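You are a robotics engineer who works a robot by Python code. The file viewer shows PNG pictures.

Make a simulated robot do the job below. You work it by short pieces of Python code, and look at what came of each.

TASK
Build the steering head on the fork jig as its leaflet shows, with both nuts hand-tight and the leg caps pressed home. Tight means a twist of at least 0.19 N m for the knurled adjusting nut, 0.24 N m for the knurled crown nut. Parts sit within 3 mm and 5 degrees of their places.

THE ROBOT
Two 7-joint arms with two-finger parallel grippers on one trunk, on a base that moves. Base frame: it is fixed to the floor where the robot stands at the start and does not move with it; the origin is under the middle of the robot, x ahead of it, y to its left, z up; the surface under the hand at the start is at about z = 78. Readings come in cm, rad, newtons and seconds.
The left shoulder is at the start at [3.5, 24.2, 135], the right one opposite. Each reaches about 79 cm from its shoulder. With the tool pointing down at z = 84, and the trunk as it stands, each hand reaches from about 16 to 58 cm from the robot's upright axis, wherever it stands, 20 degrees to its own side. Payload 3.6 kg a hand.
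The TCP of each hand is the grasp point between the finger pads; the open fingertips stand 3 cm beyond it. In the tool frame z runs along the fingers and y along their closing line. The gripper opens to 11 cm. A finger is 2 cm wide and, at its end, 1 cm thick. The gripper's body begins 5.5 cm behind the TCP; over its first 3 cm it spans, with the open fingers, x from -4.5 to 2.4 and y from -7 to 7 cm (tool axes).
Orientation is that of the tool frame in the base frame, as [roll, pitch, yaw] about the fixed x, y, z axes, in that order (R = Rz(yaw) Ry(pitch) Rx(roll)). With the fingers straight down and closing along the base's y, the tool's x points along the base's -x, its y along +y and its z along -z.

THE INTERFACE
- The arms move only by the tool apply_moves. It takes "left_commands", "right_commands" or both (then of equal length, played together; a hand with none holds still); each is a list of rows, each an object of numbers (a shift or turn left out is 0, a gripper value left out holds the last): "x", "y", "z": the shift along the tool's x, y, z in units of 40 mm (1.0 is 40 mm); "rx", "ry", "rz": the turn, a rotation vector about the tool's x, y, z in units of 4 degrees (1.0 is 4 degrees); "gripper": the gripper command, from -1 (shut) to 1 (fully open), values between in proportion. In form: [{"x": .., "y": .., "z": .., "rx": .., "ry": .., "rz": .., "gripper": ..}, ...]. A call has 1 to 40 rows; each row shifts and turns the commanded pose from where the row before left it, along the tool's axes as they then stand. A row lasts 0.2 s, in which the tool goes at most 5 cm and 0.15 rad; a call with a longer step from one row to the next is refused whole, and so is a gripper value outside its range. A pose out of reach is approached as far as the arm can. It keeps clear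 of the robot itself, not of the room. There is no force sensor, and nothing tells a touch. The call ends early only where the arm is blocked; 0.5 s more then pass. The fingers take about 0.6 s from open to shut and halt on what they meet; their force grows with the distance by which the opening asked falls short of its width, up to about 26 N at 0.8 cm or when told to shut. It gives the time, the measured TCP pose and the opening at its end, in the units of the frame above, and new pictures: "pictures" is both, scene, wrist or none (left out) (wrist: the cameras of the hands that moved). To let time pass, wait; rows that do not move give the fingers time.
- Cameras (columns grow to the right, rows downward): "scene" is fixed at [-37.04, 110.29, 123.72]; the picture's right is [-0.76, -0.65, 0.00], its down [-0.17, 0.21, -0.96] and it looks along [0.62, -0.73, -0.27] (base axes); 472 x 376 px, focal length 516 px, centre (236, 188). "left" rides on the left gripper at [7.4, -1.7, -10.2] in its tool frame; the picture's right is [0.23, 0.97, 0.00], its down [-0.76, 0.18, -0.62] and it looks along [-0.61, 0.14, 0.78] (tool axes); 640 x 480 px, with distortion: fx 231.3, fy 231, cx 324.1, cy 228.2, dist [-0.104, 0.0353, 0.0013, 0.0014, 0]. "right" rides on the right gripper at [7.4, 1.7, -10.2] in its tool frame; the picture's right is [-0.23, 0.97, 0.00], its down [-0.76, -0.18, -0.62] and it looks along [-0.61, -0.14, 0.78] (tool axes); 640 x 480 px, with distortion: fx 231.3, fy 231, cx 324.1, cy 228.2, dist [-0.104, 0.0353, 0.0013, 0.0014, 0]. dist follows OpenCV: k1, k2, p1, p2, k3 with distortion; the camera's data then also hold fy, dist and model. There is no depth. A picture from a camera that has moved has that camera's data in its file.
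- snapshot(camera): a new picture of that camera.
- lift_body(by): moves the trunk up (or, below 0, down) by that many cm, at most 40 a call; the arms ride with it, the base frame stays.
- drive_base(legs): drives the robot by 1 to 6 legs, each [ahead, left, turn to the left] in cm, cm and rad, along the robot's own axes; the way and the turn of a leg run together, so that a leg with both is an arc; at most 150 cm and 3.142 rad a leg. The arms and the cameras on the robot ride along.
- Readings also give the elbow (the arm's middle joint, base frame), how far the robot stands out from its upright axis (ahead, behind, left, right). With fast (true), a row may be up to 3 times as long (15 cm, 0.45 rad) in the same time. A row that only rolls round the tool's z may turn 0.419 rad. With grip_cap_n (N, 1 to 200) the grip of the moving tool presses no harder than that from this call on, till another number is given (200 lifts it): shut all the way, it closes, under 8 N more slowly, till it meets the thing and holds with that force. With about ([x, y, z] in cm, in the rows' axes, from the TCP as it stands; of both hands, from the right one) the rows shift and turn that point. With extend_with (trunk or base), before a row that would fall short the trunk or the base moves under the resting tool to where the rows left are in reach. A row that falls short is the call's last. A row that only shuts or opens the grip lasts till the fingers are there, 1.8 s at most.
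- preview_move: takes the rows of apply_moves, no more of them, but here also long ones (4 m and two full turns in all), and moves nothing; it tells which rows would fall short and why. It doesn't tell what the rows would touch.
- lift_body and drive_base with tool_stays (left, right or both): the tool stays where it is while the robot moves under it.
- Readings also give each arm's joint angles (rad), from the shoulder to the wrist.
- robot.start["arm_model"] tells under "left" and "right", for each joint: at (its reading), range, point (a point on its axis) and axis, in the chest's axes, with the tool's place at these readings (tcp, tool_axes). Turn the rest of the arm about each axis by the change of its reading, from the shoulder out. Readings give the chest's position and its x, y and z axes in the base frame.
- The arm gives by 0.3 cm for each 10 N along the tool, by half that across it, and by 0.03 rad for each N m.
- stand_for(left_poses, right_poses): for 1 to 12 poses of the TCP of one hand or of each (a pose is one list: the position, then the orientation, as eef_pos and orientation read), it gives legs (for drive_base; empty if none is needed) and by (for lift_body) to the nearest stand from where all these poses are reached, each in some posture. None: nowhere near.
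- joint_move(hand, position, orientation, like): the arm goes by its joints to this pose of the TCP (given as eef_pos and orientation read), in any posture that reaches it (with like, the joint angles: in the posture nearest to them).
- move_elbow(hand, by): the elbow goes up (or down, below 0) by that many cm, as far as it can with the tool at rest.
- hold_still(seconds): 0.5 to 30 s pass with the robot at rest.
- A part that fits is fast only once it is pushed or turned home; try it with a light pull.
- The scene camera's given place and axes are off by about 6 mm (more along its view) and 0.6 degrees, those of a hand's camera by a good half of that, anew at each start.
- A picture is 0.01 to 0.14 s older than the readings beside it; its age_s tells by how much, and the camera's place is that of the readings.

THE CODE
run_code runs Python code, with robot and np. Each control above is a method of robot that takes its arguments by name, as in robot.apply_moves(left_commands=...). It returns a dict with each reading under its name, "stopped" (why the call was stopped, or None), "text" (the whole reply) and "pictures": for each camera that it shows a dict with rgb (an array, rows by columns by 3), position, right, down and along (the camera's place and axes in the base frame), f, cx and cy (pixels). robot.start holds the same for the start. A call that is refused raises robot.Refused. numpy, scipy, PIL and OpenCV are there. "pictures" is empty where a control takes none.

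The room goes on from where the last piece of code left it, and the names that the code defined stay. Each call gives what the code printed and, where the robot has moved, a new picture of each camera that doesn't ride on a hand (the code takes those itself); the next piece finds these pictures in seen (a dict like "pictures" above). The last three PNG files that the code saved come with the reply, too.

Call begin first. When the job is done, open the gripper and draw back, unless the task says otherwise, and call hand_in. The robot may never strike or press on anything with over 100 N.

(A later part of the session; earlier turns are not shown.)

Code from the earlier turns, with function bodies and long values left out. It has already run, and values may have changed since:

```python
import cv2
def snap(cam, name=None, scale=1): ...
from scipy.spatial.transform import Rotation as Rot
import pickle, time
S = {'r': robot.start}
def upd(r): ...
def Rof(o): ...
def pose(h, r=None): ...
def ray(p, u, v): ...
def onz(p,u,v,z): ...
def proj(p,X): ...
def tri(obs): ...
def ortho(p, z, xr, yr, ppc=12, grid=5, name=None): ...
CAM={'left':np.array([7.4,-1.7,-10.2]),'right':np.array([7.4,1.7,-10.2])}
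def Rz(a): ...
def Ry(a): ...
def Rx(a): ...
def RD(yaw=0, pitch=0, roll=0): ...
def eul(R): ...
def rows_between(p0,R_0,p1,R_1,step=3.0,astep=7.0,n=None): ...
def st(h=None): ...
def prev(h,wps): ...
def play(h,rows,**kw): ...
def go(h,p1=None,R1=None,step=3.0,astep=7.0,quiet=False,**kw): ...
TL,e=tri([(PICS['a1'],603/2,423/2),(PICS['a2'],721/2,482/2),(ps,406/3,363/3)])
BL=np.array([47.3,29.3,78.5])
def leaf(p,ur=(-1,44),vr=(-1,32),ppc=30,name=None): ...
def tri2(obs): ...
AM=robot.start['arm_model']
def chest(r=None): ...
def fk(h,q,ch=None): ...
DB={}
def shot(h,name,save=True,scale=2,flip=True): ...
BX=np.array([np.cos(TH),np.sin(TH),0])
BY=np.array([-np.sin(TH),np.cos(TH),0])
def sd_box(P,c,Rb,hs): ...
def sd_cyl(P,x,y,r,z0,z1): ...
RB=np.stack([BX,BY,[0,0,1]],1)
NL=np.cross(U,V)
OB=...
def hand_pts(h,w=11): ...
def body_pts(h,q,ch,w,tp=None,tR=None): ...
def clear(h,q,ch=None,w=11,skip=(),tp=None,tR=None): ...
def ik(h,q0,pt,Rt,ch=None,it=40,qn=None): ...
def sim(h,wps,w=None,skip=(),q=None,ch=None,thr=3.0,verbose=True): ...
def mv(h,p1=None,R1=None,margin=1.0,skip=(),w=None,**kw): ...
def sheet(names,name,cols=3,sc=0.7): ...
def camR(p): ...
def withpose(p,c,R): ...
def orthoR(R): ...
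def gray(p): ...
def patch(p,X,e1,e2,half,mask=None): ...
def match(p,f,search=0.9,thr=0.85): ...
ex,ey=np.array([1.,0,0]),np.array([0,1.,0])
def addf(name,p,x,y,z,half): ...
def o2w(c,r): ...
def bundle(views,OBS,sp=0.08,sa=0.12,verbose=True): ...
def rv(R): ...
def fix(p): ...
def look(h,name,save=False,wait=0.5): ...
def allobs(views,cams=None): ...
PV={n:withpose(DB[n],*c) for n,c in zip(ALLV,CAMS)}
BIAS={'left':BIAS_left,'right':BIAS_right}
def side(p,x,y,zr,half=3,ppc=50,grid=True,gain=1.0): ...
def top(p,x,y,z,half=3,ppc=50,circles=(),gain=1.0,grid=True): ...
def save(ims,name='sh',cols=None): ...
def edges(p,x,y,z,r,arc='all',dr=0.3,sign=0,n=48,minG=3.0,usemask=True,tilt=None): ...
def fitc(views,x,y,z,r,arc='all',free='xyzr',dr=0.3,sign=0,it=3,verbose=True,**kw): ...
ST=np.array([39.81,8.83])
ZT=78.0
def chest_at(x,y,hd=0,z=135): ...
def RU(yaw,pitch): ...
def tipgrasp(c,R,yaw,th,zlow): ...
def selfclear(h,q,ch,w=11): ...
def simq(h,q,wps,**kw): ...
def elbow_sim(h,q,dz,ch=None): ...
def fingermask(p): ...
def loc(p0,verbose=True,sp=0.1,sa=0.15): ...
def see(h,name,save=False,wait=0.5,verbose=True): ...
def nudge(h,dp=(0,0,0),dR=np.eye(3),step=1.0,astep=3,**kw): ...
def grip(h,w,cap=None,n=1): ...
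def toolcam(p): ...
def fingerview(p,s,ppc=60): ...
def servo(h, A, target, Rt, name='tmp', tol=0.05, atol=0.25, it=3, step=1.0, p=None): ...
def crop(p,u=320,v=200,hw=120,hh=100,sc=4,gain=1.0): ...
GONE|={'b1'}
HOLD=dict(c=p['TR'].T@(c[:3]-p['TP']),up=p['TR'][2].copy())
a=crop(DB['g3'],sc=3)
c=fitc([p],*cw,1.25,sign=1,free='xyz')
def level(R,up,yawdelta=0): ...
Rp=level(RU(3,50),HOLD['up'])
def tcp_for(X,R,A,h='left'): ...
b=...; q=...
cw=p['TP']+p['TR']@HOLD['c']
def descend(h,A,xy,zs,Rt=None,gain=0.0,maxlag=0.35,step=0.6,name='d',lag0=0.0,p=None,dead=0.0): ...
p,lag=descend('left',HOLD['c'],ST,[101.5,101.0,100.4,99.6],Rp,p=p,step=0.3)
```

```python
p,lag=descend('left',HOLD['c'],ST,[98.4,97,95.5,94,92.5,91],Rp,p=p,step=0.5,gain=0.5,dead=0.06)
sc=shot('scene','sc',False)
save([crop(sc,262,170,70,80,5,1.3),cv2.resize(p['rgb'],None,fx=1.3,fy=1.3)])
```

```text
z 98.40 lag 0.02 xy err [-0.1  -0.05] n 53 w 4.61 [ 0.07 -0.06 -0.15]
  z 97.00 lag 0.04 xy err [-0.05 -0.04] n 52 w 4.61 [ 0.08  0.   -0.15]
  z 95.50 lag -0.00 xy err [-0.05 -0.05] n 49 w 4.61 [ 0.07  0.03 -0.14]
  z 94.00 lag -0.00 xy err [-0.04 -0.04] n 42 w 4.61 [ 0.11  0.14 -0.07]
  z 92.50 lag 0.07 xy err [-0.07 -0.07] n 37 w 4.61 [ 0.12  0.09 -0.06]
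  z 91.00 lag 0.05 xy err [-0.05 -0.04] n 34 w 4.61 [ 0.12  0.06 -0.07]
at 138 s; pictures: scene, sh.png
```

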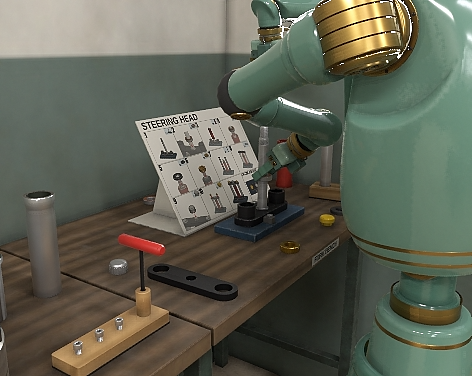

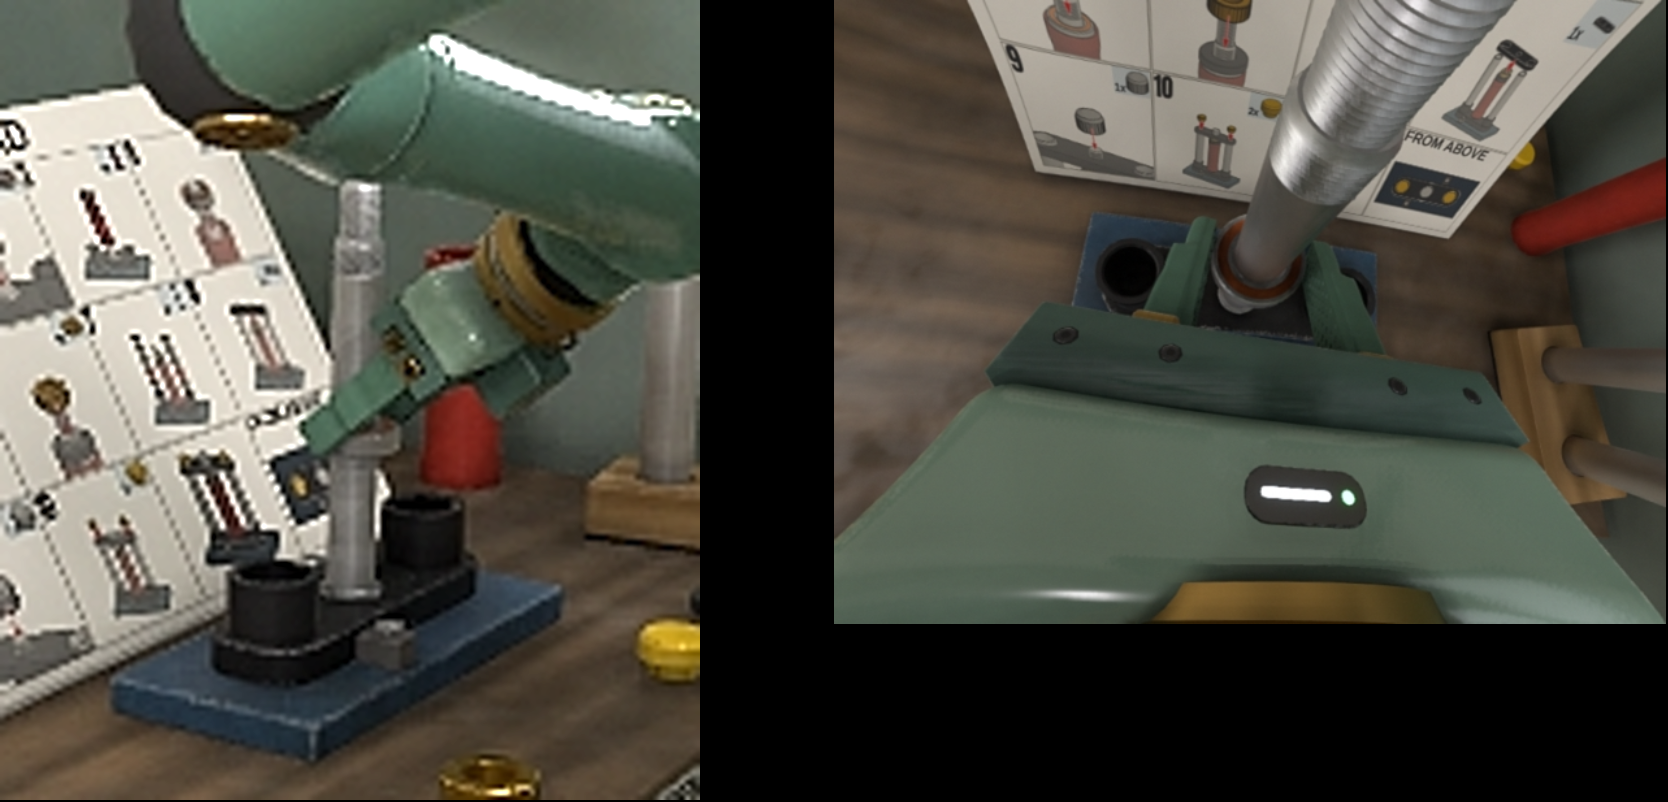

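```python
p,lag=descend('left',HOLD['c'],ST,[90,89,88,87,86,85,84.3,83.9,83.6,83.35],Rp,p=p,step=0.4,gain=0.0,lag0=lag,maxlag=0.2)
sc=shot('scene','sc',False)
save([crop(sc,262,170,70,80,5,1.3),crop(p,sc=3)])
```

```text
z 90.00 lag 0.13 xy err [-0.04 -0.06] n 30 w 4.61 [0.17 0.28 0.01]
  z 89.00 lag 0.05 xy err [-0.03 -0.02] n 24 w 4.61 [ 0.11  0.29 -0.09]
  z 88.00 lag 0.09 xy err [-0.04 -0.02] n 21 w 4.61 [ 0.09  0.27 -0.05]
  z 87.00 lag -0.03 xy err [-0.03 -0.03] n 19 w 4.61 [0.15 0.32 0.01]
  z 86.00 lag 0.09 xy err [-0.04 -0.03] n 18 w 4.61 [ 0.12  0.23 -0.02]
  z 85.00 lag 0.01 xy err [-0.04 -0.02] n 14 w 4.61 [ 0.11  0.21 -0.04]
  z 84.30 lag 0.01 xy err [-0.04 -0.01] n 12 w 4.61 [ 0.09  0.18 -0.01]
  z 83.90 lag 0.08 xy err [-0.02 -0.  ] n 11 w 4.61 [ 0.05  0.25 -0.09]
  z 83.60 lag 0.09 xy err [-0.03  0.  ] n 11 w 4.61 [ 0.05  0.11 -0.12]
  z 83.35 lag 0.35 xy err [-0.03 -0.  ] n 11 w 4.61 [ 0.02 -0.19 -0.1 ]
  -> lagging, stop
at 151 s; pictures: scene, sh.png
```

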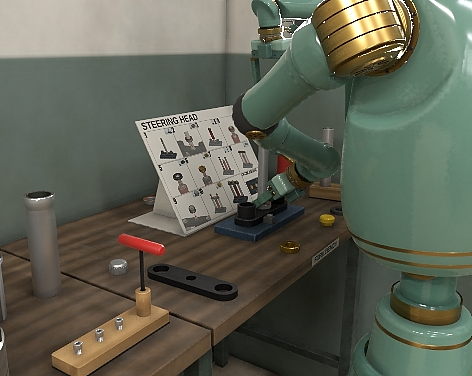

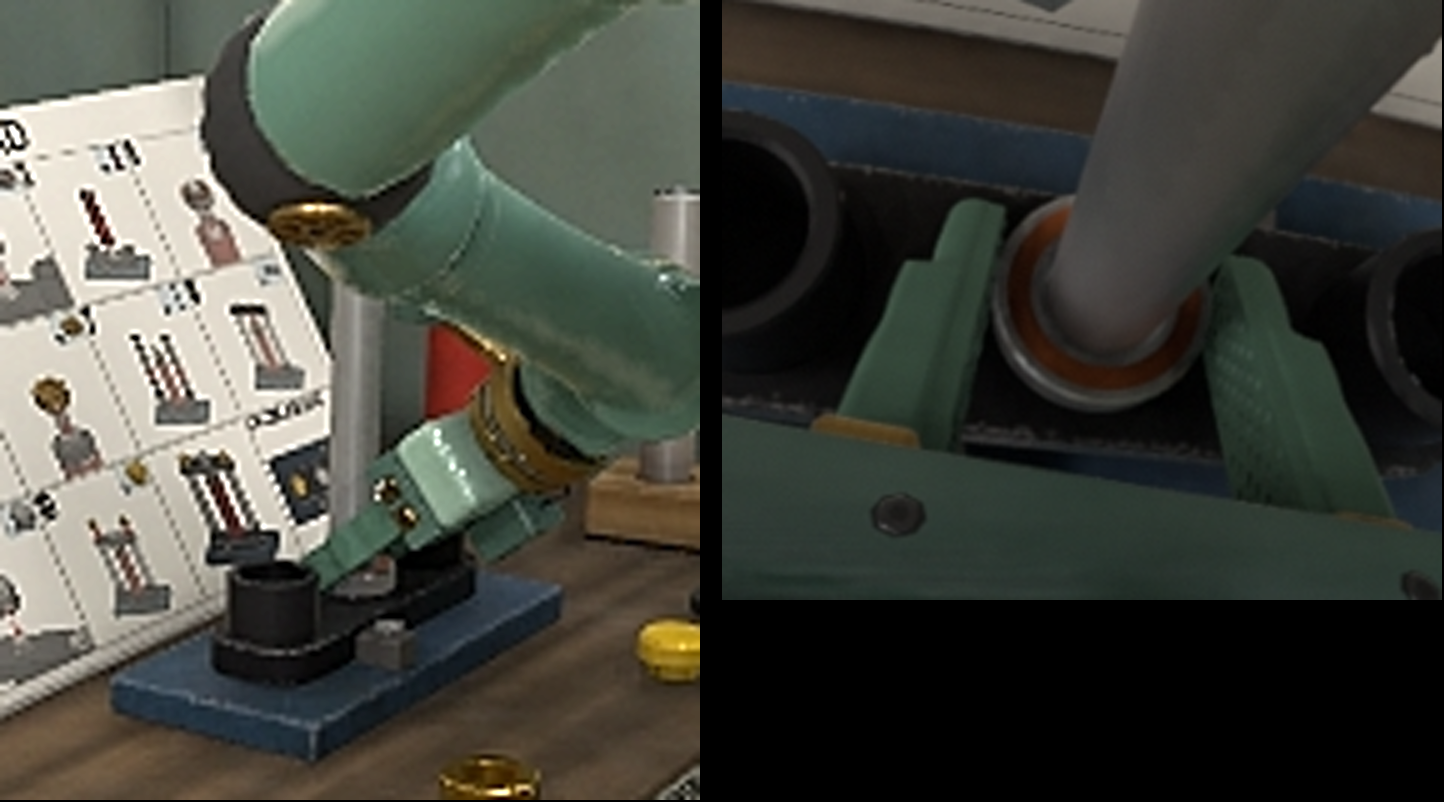

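```python
nudge('left',(0,0,0.2)); grip('left',5.7,n=2)
p0,R_=pose('left'); go('left',p0+[-1.5,0,2.5],step=0.8); p=see('left','r1'); 
mv('left',p0+[-5,1,7],step=2); p2=see('left','r2')
mv('left',(38,28,96),RU(-30,40),step=3); p3=see('left','r3')
save([crop(p,sc=2.5),crop(p2,v=150,sc=2.5),side(p3,*ST,(78,88),half=5,ppc=50,gain=1.5)],'sh')
```

```text
left width 5.73 at [38.32  8.78 84.98]
left at [36.68  8.75 87.5 ] err [-0.14 -0.03  0.02] aerr [-0.    0.06 -0.  ] elb [23.56, 34.49, 111.32] w 5.73
  loc n 20 d [-0.1  -0.    0.   -0.05  0.02  0.03] tool [36.955  8.752 87.559] read-true [-0.26 -0.01 -0.06] [-0.02 -0.11 -0.11]
left at [33.38  9.85 92.02] err [0.06 0.07 0.04] aerr [-0.04 -0.   -0.05] elb [24.53, 36.64, 111.52] w 5.73
  loc n 27 d [-0.04  0.01 -0.07  0.07  0.17  0.02] tool [33.503  9.801 92.024] read-true [-0.13  0.05 -0.02] [-0.05 -0.11 -0.12]
left at [38.18 28.15 95.86] err [ 0.18  0.15 -0.14] aerr [0.21 0.22 0.21] elb [25.06, 60.11, 122.44] w 5.73
  loc n 37 d [-0.08 -0.09 -0.02 -0.06  0.07 -0.14] tool [38.317 27.986 95.911] read-true [-0.14  0.15 -0.04] [ 0.03 -0.12  0.07]
at 158 s; pictures: scene, sh.png
```

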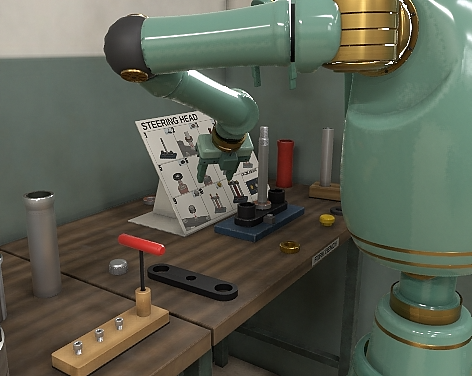

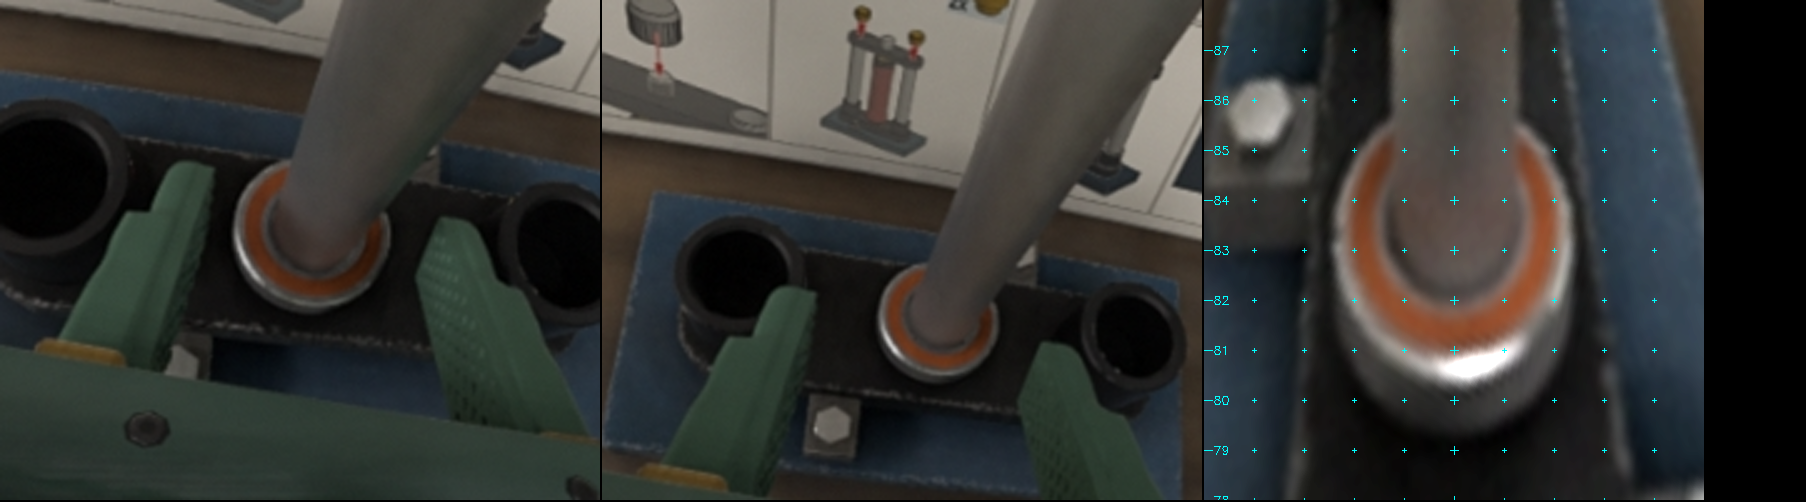

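```python
mv('left',(42,44,98),RU(-20,30),step=3)
mv('left',(58,42,92),RU(-35,55),step=3); p=see('left','bh1',True)
def onplane(p,u,v,X0,n):
    d=ray(p,u,v); return p['position']+d*(((np.array(X0)-p['position'])@n)/(d@n))
g=PV['g1']
for uv in [(1030,305),(1150,278),(1278,250)]: print(onplane(g,uv[0]/2,uv[1]/2,[66.5,22.8,78],BY))
mv('left',(40,46,104),RU(-20,20),step=3)
sim('left',[((15,60,108),RD(-90,0)),((2,66,100),RD(-30,0)),((2,62,80),RD(-10,20))])
```

```text
left at [41.75 43.79 98.02] err [-0.25 -0.21  0.02] aerr [-0.14  0.15 -0.04] elb [17.82, 68.5, 127.45] w 5.73
left at [57.95 42.   92.09] err [-0.05  0.    0.09] aerr [ 0.15  0.17 -0.27] elb [24.34, 60.63, 120.12] w 5.73
  loc n 0 d [0. 0. 0. 0. 0. 0.] tool [58.251 41.926 92.147] read-true [-0.2   0.04 -0.14] [0.14 0.06 0.04]
[66.081 22.752 80.159]
[64.422 22.56  85.511]
[63.336 22.434 88.623]
left at [ 39.91  46.01 104.06] err [-0.09  0.01  0.06] aerr [-0.29 -0.38  0.24] elb [16.34, 69.55, 131.59] w 5.73
  elbow differs from model by [ 0.8 -3.5  5.6]
sim left ikerr 2.78 q [ 1.    1.65 -2.51  2.19 -0.51 -0.69  2.09] elb [ -4.6  76.1 123.7] {}
at 164 s; pictures: scene, bh1.png
```

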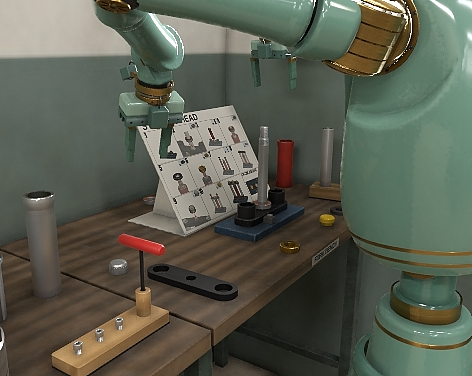

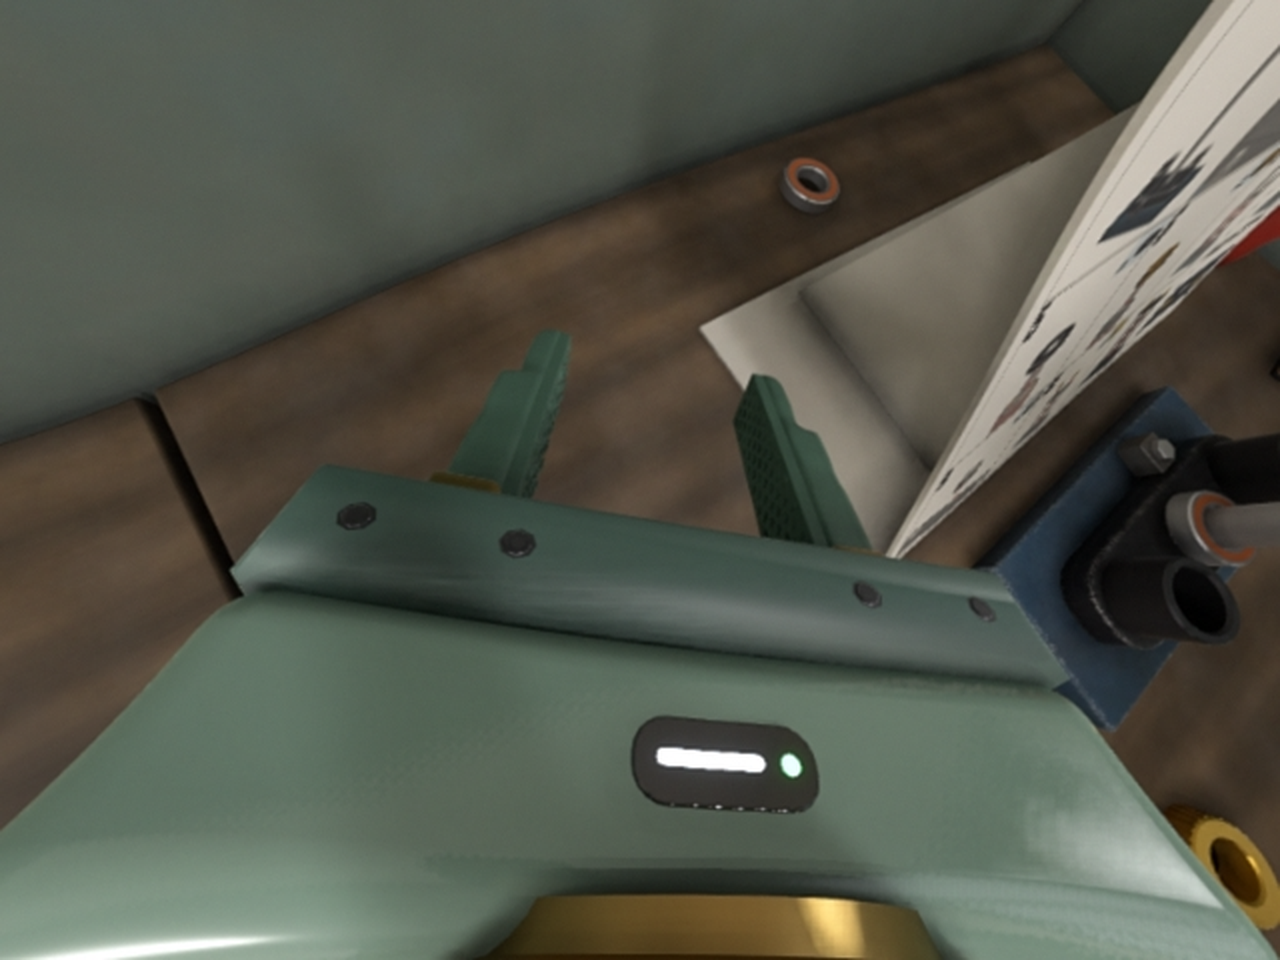

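```python
p=PV['bh1']; g=PV['g1']
B2=fitc([p,g,PV['a4']],74.43,16.53,79.2,1.27,sign=1,free='xy',dr=0.3,minG=2)[:2]
print(tri([(p,811/2,178/2),(g,1099/2,233/2),(PV['a4'],511/2,286/2)]))
W=np.array([onz(p,u/2,v/2,78) for u,v in [(160,388),(400,285),(600,205),(800,130),(1040,43)]]); print('table back edge',(W-[*B2,0])@BX,(W-[*B2,0])@BY)
for nm,X in dict(gus=onz(p,800/2,291/2,78.3),gus2=onz(p,930/2,470/2,78.3),corner=onz(p,699/2,328/2,78.3),top=onplane(p,1130/2,110/2,[66.5,22.8,78],BY),TL=TL).items(): print(nm,X,((X-[*B2,0])@RB).round(2))
q=toolcam(DB['cl2'])
for uv in [(322,465),(996,573),(233,570),(1068,680),(245,597),(1055,688)]:
    print(uv,onplane(q,uv[0]/2,uv[1]/2,[2.4,0,0],ex).round(2),onplane(q,uv[0]/2,uv[1]/2,[0,0,-5.5],np.array([0,0,1.])).round(2))
```

```text
[74.426 16.441 79.2    1.27 ] n 128 views 3 mad 0.086
(array([74.445, 16.547, 79.363]), [[-0.2, 0.9], [0.6, -0.9], [-0.2, 0.1]])
table back edge [5.735 5.612 5.48  5.754 5.66 ] [ 44.529  30.572  15.911  -4.651 -43.923]
gus [66.403 22.524 78.3  ] [-7.27  6.96 78.3 ]
gus2 [51.027 21.028 78.3  ] [-22.72   7.25  78.3 ]
corner [66.413 31.231 78.3  ] [-6.26 15.61 78.3 ]
top [61.128 22.178 95.99 ] [-12.55   7.23  95.99]
TL [ 61.605  31.037 104.957] [-11.06  15.97 104.96]
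(322, 465) [ 2.4  -5.35 -5.78] [ 2.12 -5.56 -5.5 ]
(996, 573) [ 2.4   5.34 -5.76] [ 2.14  5.74 -5.5 ]
(233, 570) [ 2.4  -5.36 -7.56] [-1.02 -7.9  -5.5 ]
(1068, 680) [ 2.4   5.29 -7.61] [-1.18 10.66 -5.5 ]
(245, 597) [ 2.4  -5.04 -7.84] [-1.92 -7.97 -5.5 ]
(1055, 688) [ 2.4   4.95 -7.75] [-1.62 10.68 -5.5 ]
at 164 s; pictures: none, as the robot has not moved
```

```python
B2=np.array([74.44,16.52]); B2w=np.array([*B2,0])
def hand_pts(h,w=11):
    L=[]
    for s in (1,-1):
        for z in np.arange(-5.5,2.6,1.0):
            t=0.5 if z>-0.5 else 0.8
            for x in(-.5,.5): L.append([x,s*(w/2+t),z,t,0])
    Y=max(5.6,w/2+1.6)
    for x in (-4.5,-2.2,0,2.4):
        for y in np.linspace(-Y,Y,9):
            for z in (-5.5,-7.2,-8.9,-10.6): L.append([x,y,z,0,1])
    for z in (-12,-15): L.append([0,0,z,3.8,2])
    L.append([0,0,-19,4.8,2])
    c=CAM[h]; L.append([c[0]+1.2,c[1]*1.15,c[2]-1.7,2.4,3]); L.append([*c,0.8,3])
    return np.array(L)
def sd_gus(P):
    Q=(P-B2w)@RB; n=np.array([17.7,5.3]);n/=np.linalg.norm(n)
    a=(Q[:,0]+7.27)*n[0]+(Q[:,2]-78.3)*n[1]; b=np.abs(Q[:,1]+5.5)-12.7; c=(P-BL)@NL
    D=np.stack([a,b,c],1); return np.linalg.norm(np.maximum(D,0),axis=1)+np.minimum(D.max(1),0)
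OB['leafstrut']=sd_gus
OB['bwall']=lambda P:5.6-(P-B2w)@BX
print(NL)
res=[]
for up in (0,1):
  for th in range(25,66,5):
    for yaw in range(-85,-40,5):
        R=RU(yaw,th) if up else RD(yaw,th); A=np.array([-1 if up else 1,0,3.]); tp=np.array([*B2,78.15])-R@A
        Hh=hand_pts('left',6.2); P=tp+Hh[:,:3]@R.T
        d={n:(OB[n](P)-Hh[:,3])[Hh[:,4]>0].min() for n in ['bwall','leaflet','leafstrut','table','leafbase']}
        res.append((round(min(d.values()),2),up,th,yaw,{k:round(v,1) for k,v in d.items()},(tp-19*R[:,2]).round(1)))
res.sort(key=lambda r:-r[0])
for r in res[:22]: print(*r)
```

```text
[-0.872 -0.104  0.478]
0.96 0 40 -60 {'bwall': np.float64(1.0), 'leaflet': np.float64(4.2), 'leafstrut': np.float64(1.0), 'table': np.float64(4.3), 'leafbase': np.float64(4.0)} [67.8 28.1 95.6]
0.96 0 45 -65 {'bwall': np.float64(1.0), 'leaflet': np.float64(5.4), 'leafstrut': np.float64(1.1), 'table': np.float64(2.9), 'leafbase': np.float64(2.6)} [68.2 30.  94.4]
0.91 1 35 -65 {'bwall': np.float64(0.9), 'leaflet': np.float64(5.1), 'leafstrut': np.float64(0.9), 'table': np.float64(5.1), 'leafbase': np.float64(4.8)} [69.5 27.2 96.7]
0.89 1 60 -75 {'bwall': np.float64(0.9), 'leaflet': np.float64(9.4), 'leafstrut': np.float64(1.2), 'table': np.float64(1.4), 'leafbase': np.float64(1.1)} [69.6 34.4 90. ]
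0.85 0 35 -55 {'bwall': np.float64(0.8), 'leaflet': np.float64(3.4), 'leafstrut': np.float64(1.1), 'table': np.float64(5.6), 'leafbase': np.float64(5.3)} [67.7 26.2 96.7]
0.84 0 50 -70 {'bwall': np.float64(0.8), 'leaflet': np.float64(6.8), 'leafstrut': np.float64(1.3), 'table': np.float64(1.5), 'leafbase': np.float64(1.2)} [68.9 31.8 93.1]
0.84 1 30 -60 {'bwall': np.float64(1.0), 'leaflet': np.float64(4.3), 'leafstrut': np.float64(0.8), 'table': np.float64(5.8), 'leafbase': np.float64(5.5)} [69.4 25.3 97.7]
0.83 1 45 -70 {'bwall': np.float64(1.0), 'leaflet': np.float64(6.4), 'leafstrut': np.float64(0.8), 'table': np.float64(3.7), 'leafbase': np.float64(3.4)} [69.4 30.5 94.4]
0.82 1 40 -70 {'bwall': np.float64(0.8), 'leaflet': np.float64(6.2), 'leafstrut': np.float64(1.1), 'table': np.float64(4.4), 'leafbase': np.float64(4.1)} [69.9 29.1 95.6]
0.79 1 55 -75 {'bwall': np.float64(0.8), 'leaflet': np.float64(8.6), 'leafstrut': np.float64(1.3), 'table': np.float64(2.2), 'leafbase': np.float64(1.9)} [69.9 33.4 91.6]
0.77 0 50 -65 {'bwall': np.float64(1.2), 'leaflet': np.float64(5.6), 'leafstrut': np.float64(0.8), 'table': np.float64(1.5), 'leafbase': np.float64(1.2)} [67.6 31.2 93.1]
0.7 1 30 -65 {'bwall': np.float64(0.7), 'leaflet': np.float64(5.1), 'leafstrut': np.float64(1.2), 'table': np.float64(5.8), 'leafbase': np.float64(5.5)} [70.2 25.7 97.7]
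0.69 0 35 -50 {'bwall': np.float64(1.1), 'leaflet': np.float64(2.6), 'leafstrut': np.float64(0.7), 'table': np.float64(5.6), 'leafbase': np.float64(5.3)} [66.9 25.6 96.7]
0.69 1 50 -75 {'bwall': np.float64(0.7), 'leaflet': np.float64(8.0), 'leafstrut': np.float64(1.4), 'table': np.float64(2.9), 'leafbase': np.float64(2.6)} [70.2 32.2 93.1]
0.68 0 40 -65 {'bwall': np.float64(0.7), 'leaflet': np.float64(5.2), 'leafstrut': np.float64(1.5), 'table': np.float64(4.3), 'leafbase': np.float64(4.0)} [68.8 28.6 95.6]
0.64 0 30 -50 {'bwall': np.float64(0.6), 'leaflet': np.float64(3.0), 'leafstrut': np.float64(1.1), 'table': np.float64(6.8), 'leafbase': np.float64(6.5)} [67.9 24.3 97.7]
0.64 0 45 -70 {'bwall': np.float64(0.6), 'leaflet': np.float64(6.4), 'leafstrut': np.float64(1.6), 'table': np.float64(2.9), 'leafbase': np.float64(2.6)} [69.4 30.5 94.4]
0.64 1 35 -70 {'bwall': np.float64(0.6), 'leaflet': np.float64(5.9), 'leafstrut': np.float64(1.4), 'table': np.float64(5.1), 'leafbase': np.float64(4.8)} [70.4 27.6 96.7]
0.61 0 35 -60 {'bwall': np.float64(0.6), 'leaflet': np.float64(4.2), 'leafstrut': np.float64(1.5), 'table': np.float64(5.6), 'leafbase': np.float64(5.3)} [68.5 26.7 96.7]
0.59 1 40 -65 {'bwall': np.float64(1.2), 'leaflet': np.float64(5.2), 'leafstrut': np.float64(0.6), 'table': np.float64(4.4), 'leafbase': np.float64(4.1)} [68.8 28.6 95.6]
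0.59 1 45 -75 {'bwall': np.float64(0.6), 'leaflet': np.float64(7.6), 'leafstrut': np.float64(1.5), 'table': np.float64(3.7), 'leafbase': np.float64(3.4)} [70.6 30.9 94.4]
0.56 1 50 -70 {'bwall': np.float64(1.2), 'leaflet': np.float64(6.8), 'leafstrut': np.float64(0.6), 'table': np.float64(2.9), 'leafbase': np.float64(2.6)} [68.9 31.8 93.1]
at 164 s; pictures: none, as the robot has not moved
```

```python
def chest_at(x,y,hd=0,lift=0):
    a=0.041-0.00545*lift; return np.array([x,y,135+lift])+Rz(hd)@[1.3-0.225*lift,0,0], Rz(hd)@Ry(np.degrees(a))
rng=np.random.default_rng(0)
def postures(h,pt,Rt,ch,n=12,w=6.2,skip=(),seeds=()):
    rg=np.array(AM[h]['range']); out=[]
    for i in range(n+len(seeds)):
        q0=np.array(seeds[i]) if i<len(seeds) else np.array([rng.uniform(0.5,2.2),rng.uniform(0,0.8),rng.uniform(-2.4,0.5),rng.uniform(0.4,1.6),rng.uniform(-2.5,2.5),rng.uniform(-2,2),rng.uniform(-2.5,2.5)])
        q,e=ik(h,q0,pt,Rt,ch,it=60)
        if e<0.05:
            c=clear(h,q,ch,w,skip); arm=min(v for k,v in c.items() if k[1] in('fore','elbow','upper'))
            out.append((arm,min((q-rg[:,0]).min(),(rg[:,1]-q).min()),q))
    return sorted(out,key=lambda o:-min(o[0],4)-3*min(o[1],0.5))
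t=time.time()
for up,th,yaw in [(0,45,-65),(1,55,-73)]:
    R=RU(yaw,th) if up else RD(yaw,th); tp=np.array([*B2,78.15])-R@np.array([-1 if up else 1,0,3.]); wr=tp-19*R[:,2]
    for lift in(-10,-20):
      for hd in(-20,-40):
        for by in(25,35,45):
            ch=chest_at(-1,by,hd,lift); sh=ch[0]+ch[1]@np.array(AM['left']['point'][1]); d=np.linalg.norm(wr-sh)
            if d>60.5: print(up,lift,hd,by,'far %.1f'%d); continue
            P_=postures('left',tp,R,ch,n=6)
            print(up,lift,hd,by,'d %.1f'%d,[(round(a,1),round(m,2),q.round(1).tolist()) for a,m,q in P_[:1]])
print(time.time()-t)
```

```text
0 -10 -20 25 far 65.5
0 -10 -20 35 far 68.6
0 -10 -20 45 far 72.9
0 -10 -40 25 d 58.9 [(np.float64(-1.5), np.float64(0.59), [0.7, 0.5, -0.2, 0.6, 1.5, -0.9, -0.9])]
0 -10 -40 35 far 61.4
0 -10 -40 45 far 65.3
0 -20 -20 25 d 59.3 [(np.float64(-0.1), np.float64(0.52), [1.3, 0.3, -1.3, 0.6, 2.1, -0.8, -0.7])]
0 -20 -20 35 far 62.6
0 -20 -20 45 far 67.2
0 -20 -40 25 d 52.6 [(np.float64(1.8), np.float64(0.7), [0.7, 0.8, -0.4, 1.2, -2.1, 1.0, 2.3])]
0 -20 -40 35 d 55.1 [(np.float64(2.7), np.float64(1.0), [1.0, 0.7, -0.9, 1.0, 1.6, -0.8, -0.2])]
0 -20 -40 45 d 59.2 [(np.float64(1.4), np.float64(0.4), [1.1, 0.3, -0.4, 0.6, -2.5, 0.9, 2.2])]
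1 -10 -20 25 far 67.1
1 -10 -20 35 far 69.7
1 -10 -20 45 far 73.6
1 -10 -40 25 far 60.9
1 -10 -40 35 far 62.8
1 -10 -40 45 far 66.2
1 -20 -20 25 far 60.7
1 -20 -20 35 far 63.4
1 -20 -20 45 far 67.5
1 -20 -40 25 d 54.4 [(np.float64(4.8), np.float64(0.69), [0.7, 0.9, -0.5, 1.1, 2.0, -0.9, 2.3])]
1 -20 -40 35 d 56.2 [(np.float64(5.6), np.float64(0.7), [1.0, 0.8, -1.1, 0.9, 2.2, -0.6, 2.3])]
1 -20 -40 45 d 59.7 [(np.float64(4.9), np.float64(0.43), [1.1, 0.4, -0.8, 0.5, -1.6, 0.8, -1.3])]
0.8142178058624268
at 164 s; pictures: none, as the robot has not moved
```

```python
rv_=[PV[n] for n in ['cs0','cs1','cs4','cl4','cr4','pr']]
print('red outer'); RT=fitc(rv_,55.6,-23.6,93.4,2.6,'far',dr=0.5,minG=2); print('red inner'); fitc(rv_,*RT[:3],2.35,'near',dr=0.3,free='r',minG=2)
save([top(p,*RT[:3],half=3.5,ppc=35,circles=[RT[3]],gain=1.6) for p in rv_],'sh',cols=6)
ch=chest_at(0,25,0,-10)
q=np.array(S['r']['right_joint angles']); print(fk('right',q,ch)[0])
Rt_=RD(-83,10); tg=np.array([*RT[:2],93.4-2.2])-Rt_@[0,0,2.75]
for v in [((52,-4,116),RD(-180,0)),((52,-6,114),RD(-83,5)),(tg+[0,0,8],Rt_),(tg,Rt_),(tg+[0,0,6],Rt_),(tg+[-3,6,27.5],Rt_),((39.8,9.3,121.5),Rt_),((39.8,9.3,98.5),Rt_)]:
    q,e,b=sim('right',[v],q=q,ch=ch,thr=5,w=7,skip=('red',))
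```

```text
red outer
[ 55.973 -24.512  93.05    2.385] n 109 views 6 mad 0.025
red inner
[ 55.973 -24.512  93.05    2.26 ] n 140 views 6 mad 0.044
[ 57.962  -4.641 113.714]
sim right ikerr 0.02 q [ 2.01  0.81 -1.77  1.5  -2.01  2.02  0.01] elb [ 27.9 -19.8 132.2] {}
sim right ikerr 0.01 q [ 2.1   0.8  -1.97  1.53 -1.95  1.89 -1.64] elb [ 27.3 -19.8 133.8] {}
sim right ikerr 0.00 q [ 1.83  0.88 -2.04  1.07 -1.96  1.58 -1.99] elb [ 27.3 -21.6 127. ] {('rwall', 'body'): 3.0, ('rwall', 'fore'): 4.4, ('rwall', 'wrist'): 4.8}
sim right ikerr 0.00 q [ 1.63  0.83 -2.    0.97 -1.91  1.4  -1.93] elb [ 28.4 -20.5 122.8] {('rwall', 'body'): 3.0, ('rwall', 'fore'): 4.5, ('rwall', 'wrist'): 4.8}
sim right ikerr 0.00 q [ 1.78  0.87 -2.03  1.05 -1.95  1.54 -1.97] elb [ 27.5 -21.4 126. ] {('rwall', 'body'): 3.0, ('rwall', 'fore'): 4.5, ('rwall', 'wrist'): 4.8}
sim right ikerr 0.00 q [ 2.31  0.85 -2.14  1.27 -2.03  2.06 -2.09] elb [ 24.4 -21.  137. ] {('rwall', 'body'): 3.6, ('rwall', 'fore'): 4.4, ('rwall', 'elbow'): 4.9}
sim right ikerr 0.00 q [ 2.24  0.6  -1.76  1.93 -1.87  2.12 -1.14] elb [ 28.7 -14.3 139.4] {}
sim right ikerr 0.00 q [ 1.75  0.59 -1.93  2.03 -2.22  1.72 -0.77] elb [ 33.  -14.2 126.2] {('stem', 'body'): 0.6, ('stem', 'finger'): 2.2, ('stem', 'wrist'): 3.3}
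at 164 s; pictures: sh.png
```

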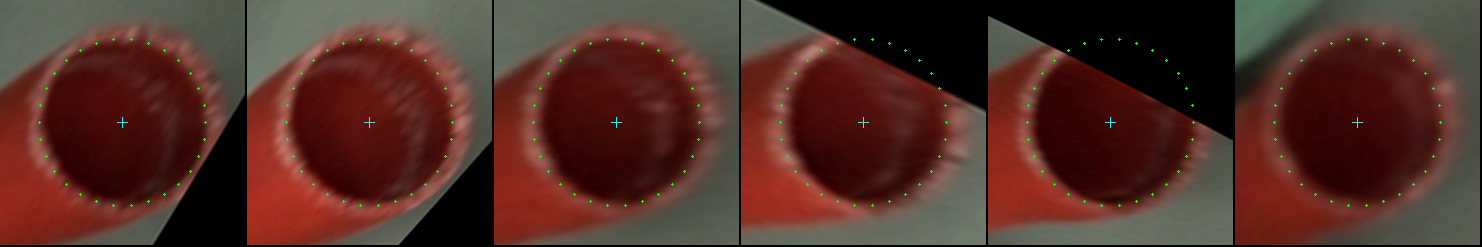

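```python
OB['red']=lambda P:sd_cyl(P,56,-24.5,2.8,ZT,93.4)
upd(robot.drive_base(legs=[[8,4.6,0]])); st(); grip('right',7.2)
Rt_=RD(-83,5)
for v in [((52,-4,116),RD(-180,0)),((52,-6,114),RD(-83,5)),((55,-16,106),Rt_),((56,-22,102),Rt_)]:
    mv('right',*v,astep=8); print('   wall',{k[1]:round(x,1) for k,x in clear('right',S['r']['right_joint angles'],w=7.2).items() if k[0]=='rwall'})
    p=see('right','t%d'%v[0][2])
p=see('right','t1',True)
```

```text
left p [ 47.96  50.65 104.1 ] z [ 0.324 -0.121 -0.938] y [-0.337 -0.941  0.005] w 5.73 elb [24.12, 73.94, 131.27] q [2.077, 0.963, -2.194, 2.037, 1.707, -1.108, -2.082]
right p [ 58.21  -3.98 114.02] z [-0.003 -0.174 -0.985] y [-1.    -0.002  0.004] w 11.02 elb [32.17, -14.06, 130.56] q [1.881, 0.6, -1.705, 1.18, -2.29, 2.14, 1.386]
base [-0.12, 25.94, -0.004] chest [3.65, 25.6, 125.27] out [65.0, 29.8, 56.1, 46.3] t 166.4
right width 7.21 at [ 58.06  -3.87 114.03]
right at [ 52.17  -4.38 115.81] err [ 0.17 -0.38 -0.19] aerr [-0.09  0.17  0.  ] elb [27.86, -19.61, 132.35] w 7.21
   wall {'finger': np.float64(21.4), 'body': np.float64(20.8), 'wrist': np.float64(21.8), 'cam': np.float64(21.3), 'fore': np.float64(11.2), 'elbow': np.float64(7.3), 'upper': np.float64(10.9)}
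  loc n 62 d [ 0.2   0.18  0.08  0.03 -0.01 -0.04] tool [ 52.162  -4.328 115.877] read-true [ 0.02 -0.04 -0.05] [ 0.1   0.04 -0.03]
right at [ 51.9   -6.04 114.16] err [-0.1  -0.04  0.16] aerr [ 0.1  -0.25  0.25] elb [27.04, -19.83, 134.17] w 7.21
   wall {'finger': np.float64(23.7), 'body': np.float64(21.0), 'wrist': np.float64(21.9), 'cam': np.float64(32.3), 'fore': np.float64(11.3), 'elbow': np.float64(7.3), 'upper': np.float64(11.0)}
  loc n 31 d [-0.04  0.09  0.05 -0.03 -0.03 -0.02] tool [ 51.863  -5.901 114.027] read-true [ 0.05 -0.13  0.13] [ 0.02 -0.04  0.03]
right at [ 54.9  -15.8  105.75] err [-0.1   0.2  -0.25] aerr [-0.09  0.37  0.14] elb [26.9, -21.03, 129.6] w 7.21
   wall {'finger': np.float64(13.7), 'body': np.float64(10.9), 'wrist': np.float64(11.8), 'cam': np.float64(22.2), 'fore': np.float64(7.0), 'elbow': np.float64(6.1), 'upper': np.float64(9.9)}
  loc n 4 d [-0.04  0.11 -0.05  0.14 -0.03 -0.03] tool [ 54.952 -15.77  105.697] read-true [-0.05 -0.04  0.06] [-0.16 -0.   -0.07]
right at [ 56.04 -21.93 102.08] err [0.04 0.07 0.08] aerr [0.06 0.1  0.17] elb [27.73, -21.23, 126.73] w 7.21
   wall {'finger': np.float64(7.4), 'body': np.float64(4.6), 'wrist': np.float64(5.5), 'cam': np.float64(15.9), 'fore': np.float64(4.9), 'elbow': np.float64(6.0), 'upper': np.float64(9.8)}
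  loc n 0 d [0. 0. 0. 0. 0. 0.] tool [ 56.078 -22.021 101.995] read-true [-0.04  0.08  0.08] [-0.07  0.06  0.12]
  loc n 0 d [0. 0. 0. 0. 0. 0.] tool [ 56.087 -22.031 101.995] read-true [-0.04  0.08  0.08] [-0.07  0.06  0.13]
at 178 s; pictures: scene, t1.png
```

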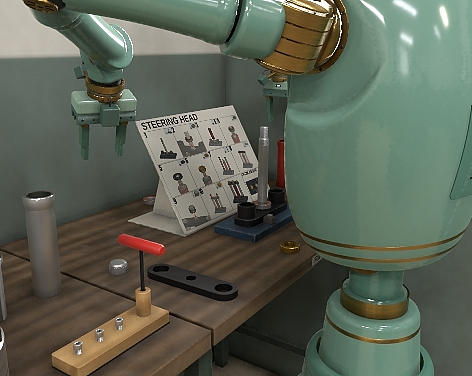

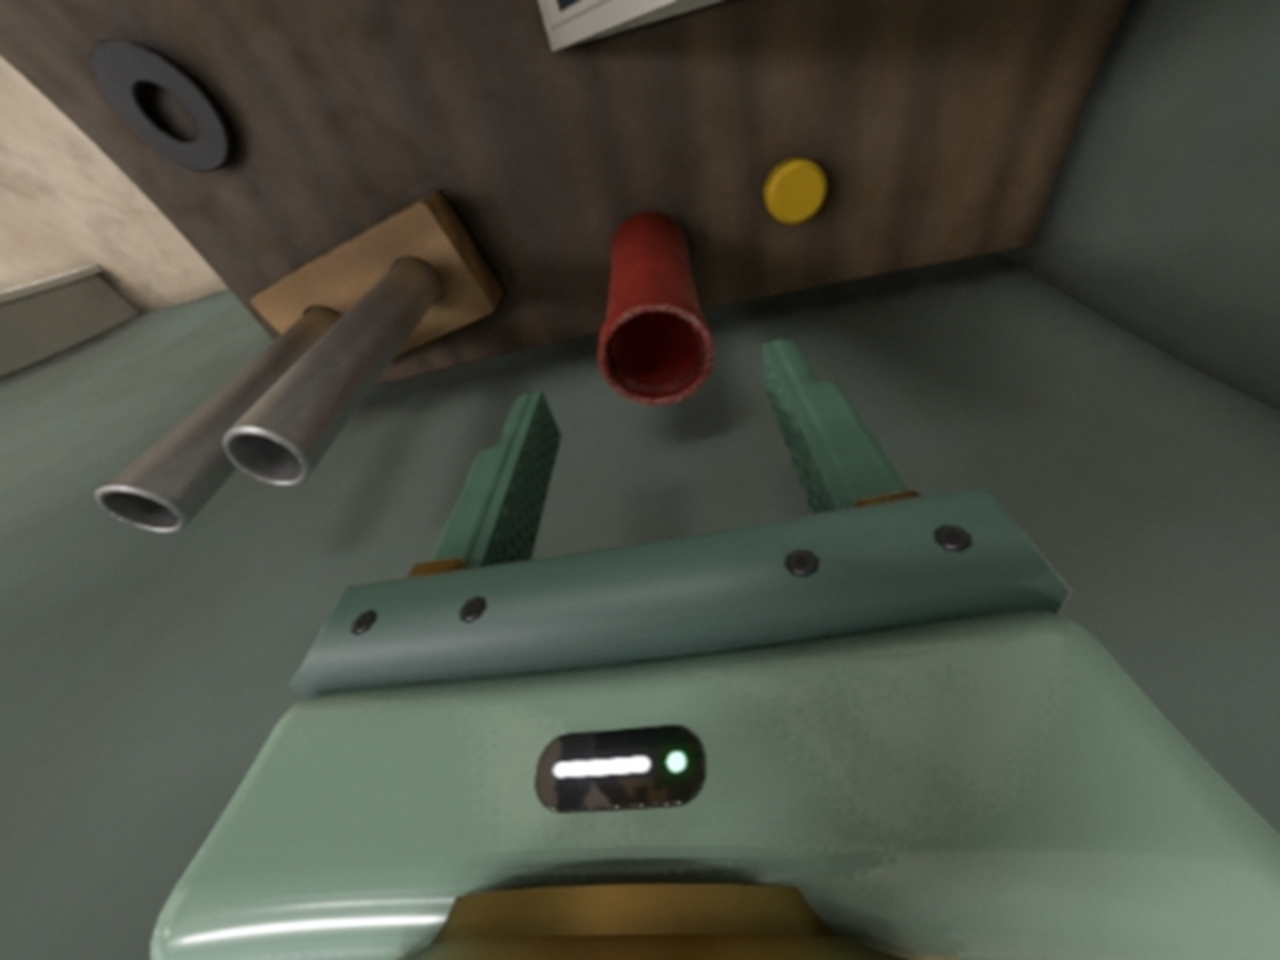

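```python
rv_=[PV[n] for n in ['t1','t106','t114','cs0','cs1','cs4','pr']]
c0,e=tri([(PV['t1'],656/2,354/2),(PV['pr'],422/2,398/2)]); print(c0,e)
print('inner'); RT=fitc(rv_,55.95,-24.4,93.2,2.35,'all',dr=0.25,sign=1,minG=2); fitc(rv_,*RT[:3],2.7,'far',dr=0.2,free='r',minG=2)
save([top(p,*RT[:3],half=3.5,ppc=45,circles=[RT[3]],gain=1.6) for p in rv_[:4]]+[side(PV[n],*RT[:2],(75.5,96),half=3.5,ppc=45,gain=1.5) for n in ['t1','cs5','cs1','cs6']],'sh',cols=4)
```

```text
[ 56.192 -25.009  92.139] [[0.1, -0.9], [-0.5, 0.1]]
inner
[ 56.064 -24.673  92.971   2.336] n 326 views 7 mad 0.038
[ 56.064 -24.673  92.971   2.766] n 138 views 7 mad 0.061
at 178 s; pictures: sh.png
```

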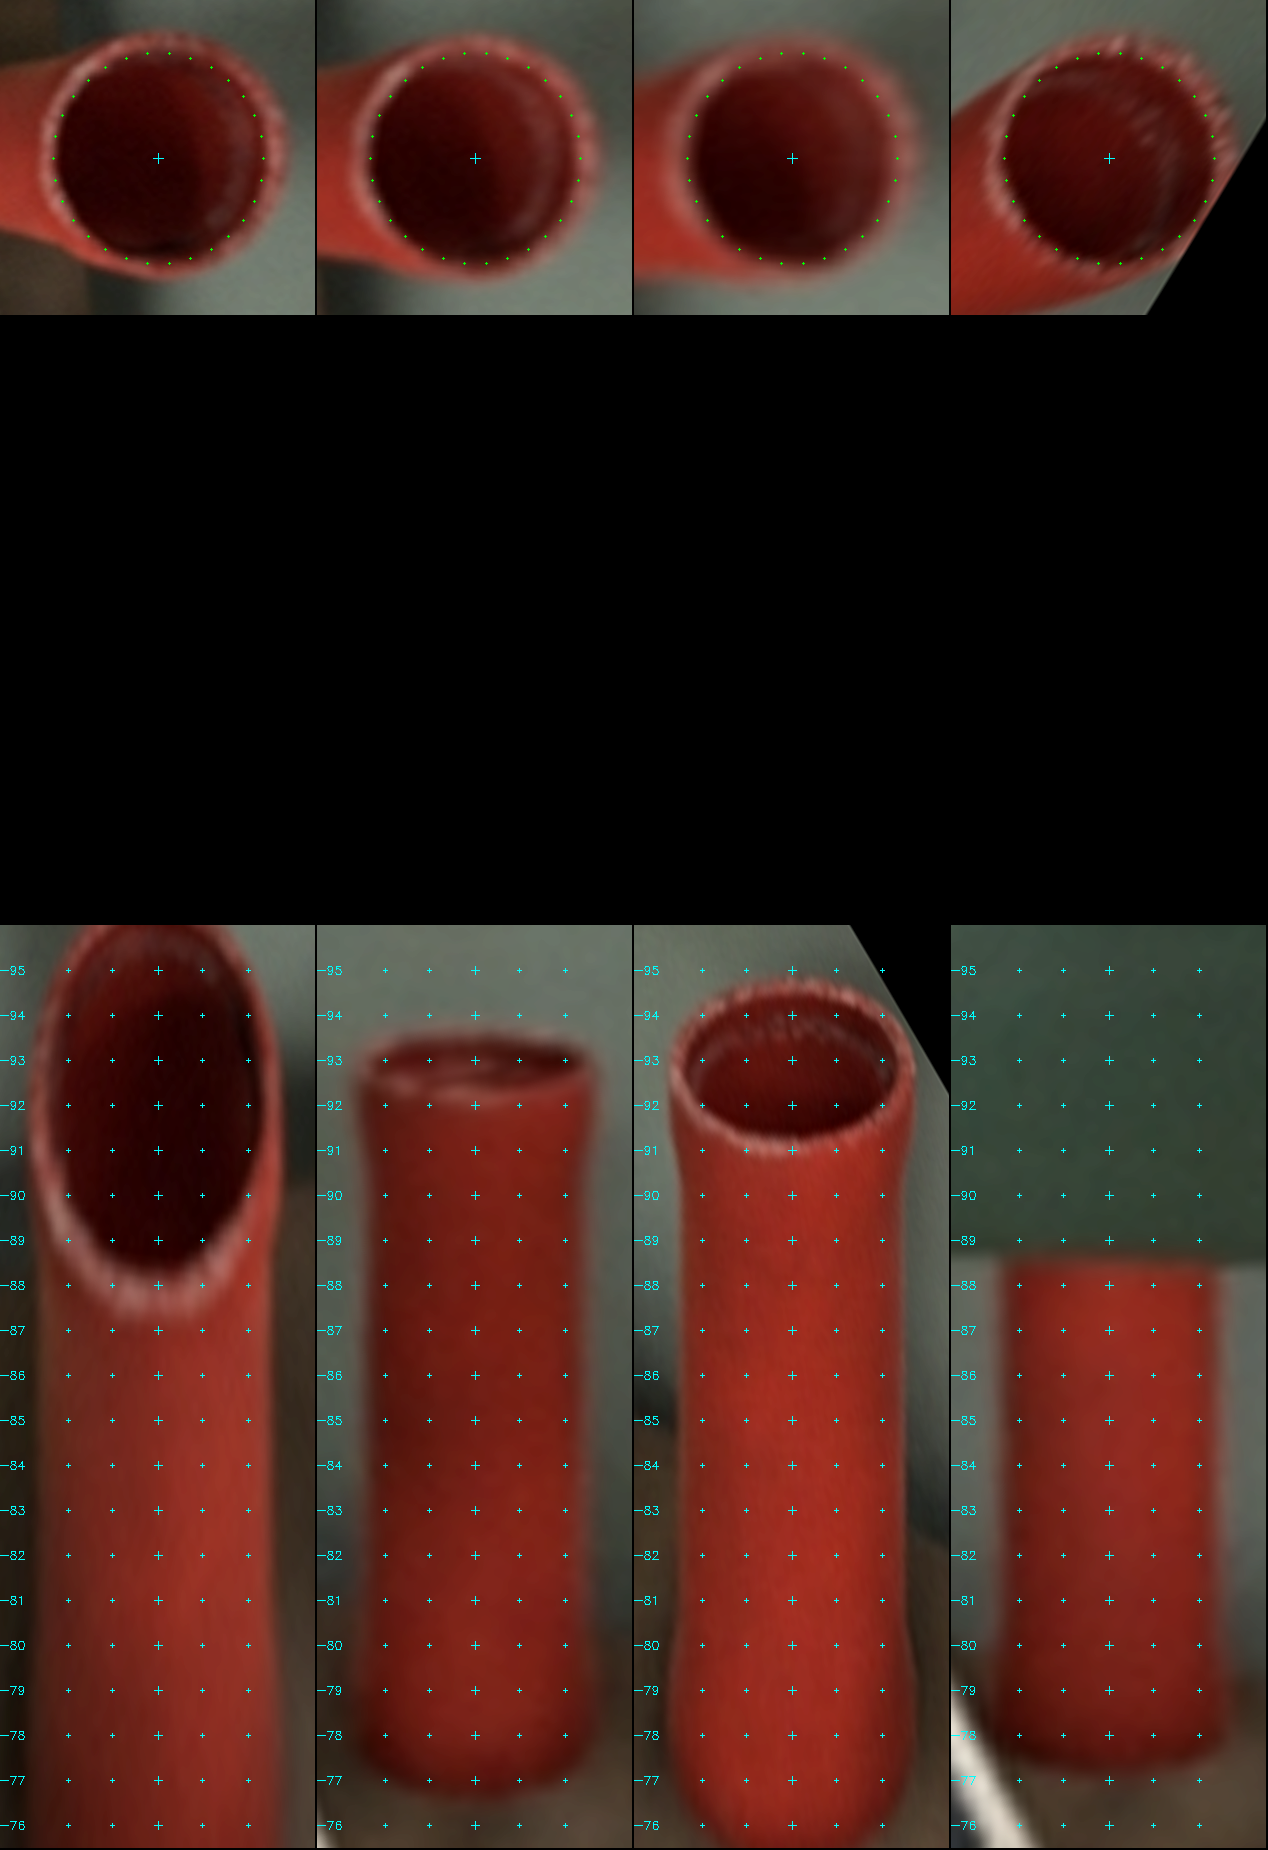

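```python
RTc=np.array([56.06,-24.68]); OB['red']=lambda P:sd_cyl(P,*RTc,2.7,ZT,93.0)
TIP={'left':np.array([0.08,0,2.75]),'right':np.array([0.08,0,2.65])}
Rt_=RD(-83,7); Ac=TIP['right']-[0,0,1.2]
sim('right',[(tcp_for([*RTc,96],Rt_,Ac,'right'),Rt_),(tcp_for([*RTc,92.5],Rt_,Ac,'right'),Rt_)],thr=4)
p=servo('right',Ac,[*RTc,96],Rt_,name='t2',it=2,tol=0.1,atol=0.4)
c=fitc([p],*RTc,93,2.336,sign=1,free='xy',dr=0.2,minG=2,usemask=False); 
p=servo('right',Ac,[c[0],c[1],92.5],Rt_,name='t3',it=2,tol=0.08,atol=0.4,p=p,step=0.8)
c=fitc([p],*RTc,93,2.336,sign=1,free='xy',dr=0.2,minG=2,usemask=False); print('top in tool',p['TR'].T@(c[:3]-p['TP']))
save([crop(p,330,180,130,130,3,1.3)])
```

```text
sim right ikerr 0.00 q [ 1.6   0.83 -1.96  0.88 -1.85  1.41 -2.04] elb [ 28.5 -19.8 122.5] {('red', 'finger'): 0.9, ('rwall', 'body'): 2.2, ('rwall', 'wrist'): 3.5, ('rwall', 'fore'): 3.7}
  servo 0 n 0 err [-0.03 -2.62 -4.54] ang [-2.13 -0.17 -0.05]
  servo 1 n 0 err [-0.    0.05  0.  ] ang [-0.17 -0.07 -0.06]
[ 56.135 -24.707  93.      2.336] n 48 views 1 mad 0.017
  servo 0 n 0 err [ 0.07  0.03 -3.5 ] ang [-0.17 -0.07 -0.06]
  servo 1 n 0 err [ 0.04  0.03 -0.06] ang [ 0.2   0.34 -0.01]
[ 56.087 -24.754  93.      2.336] n 48 views 1 mad 0.017
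top in tool [ 0.006 -0.007  1.017]
at 183 s; pictures: scene, sh.png
```

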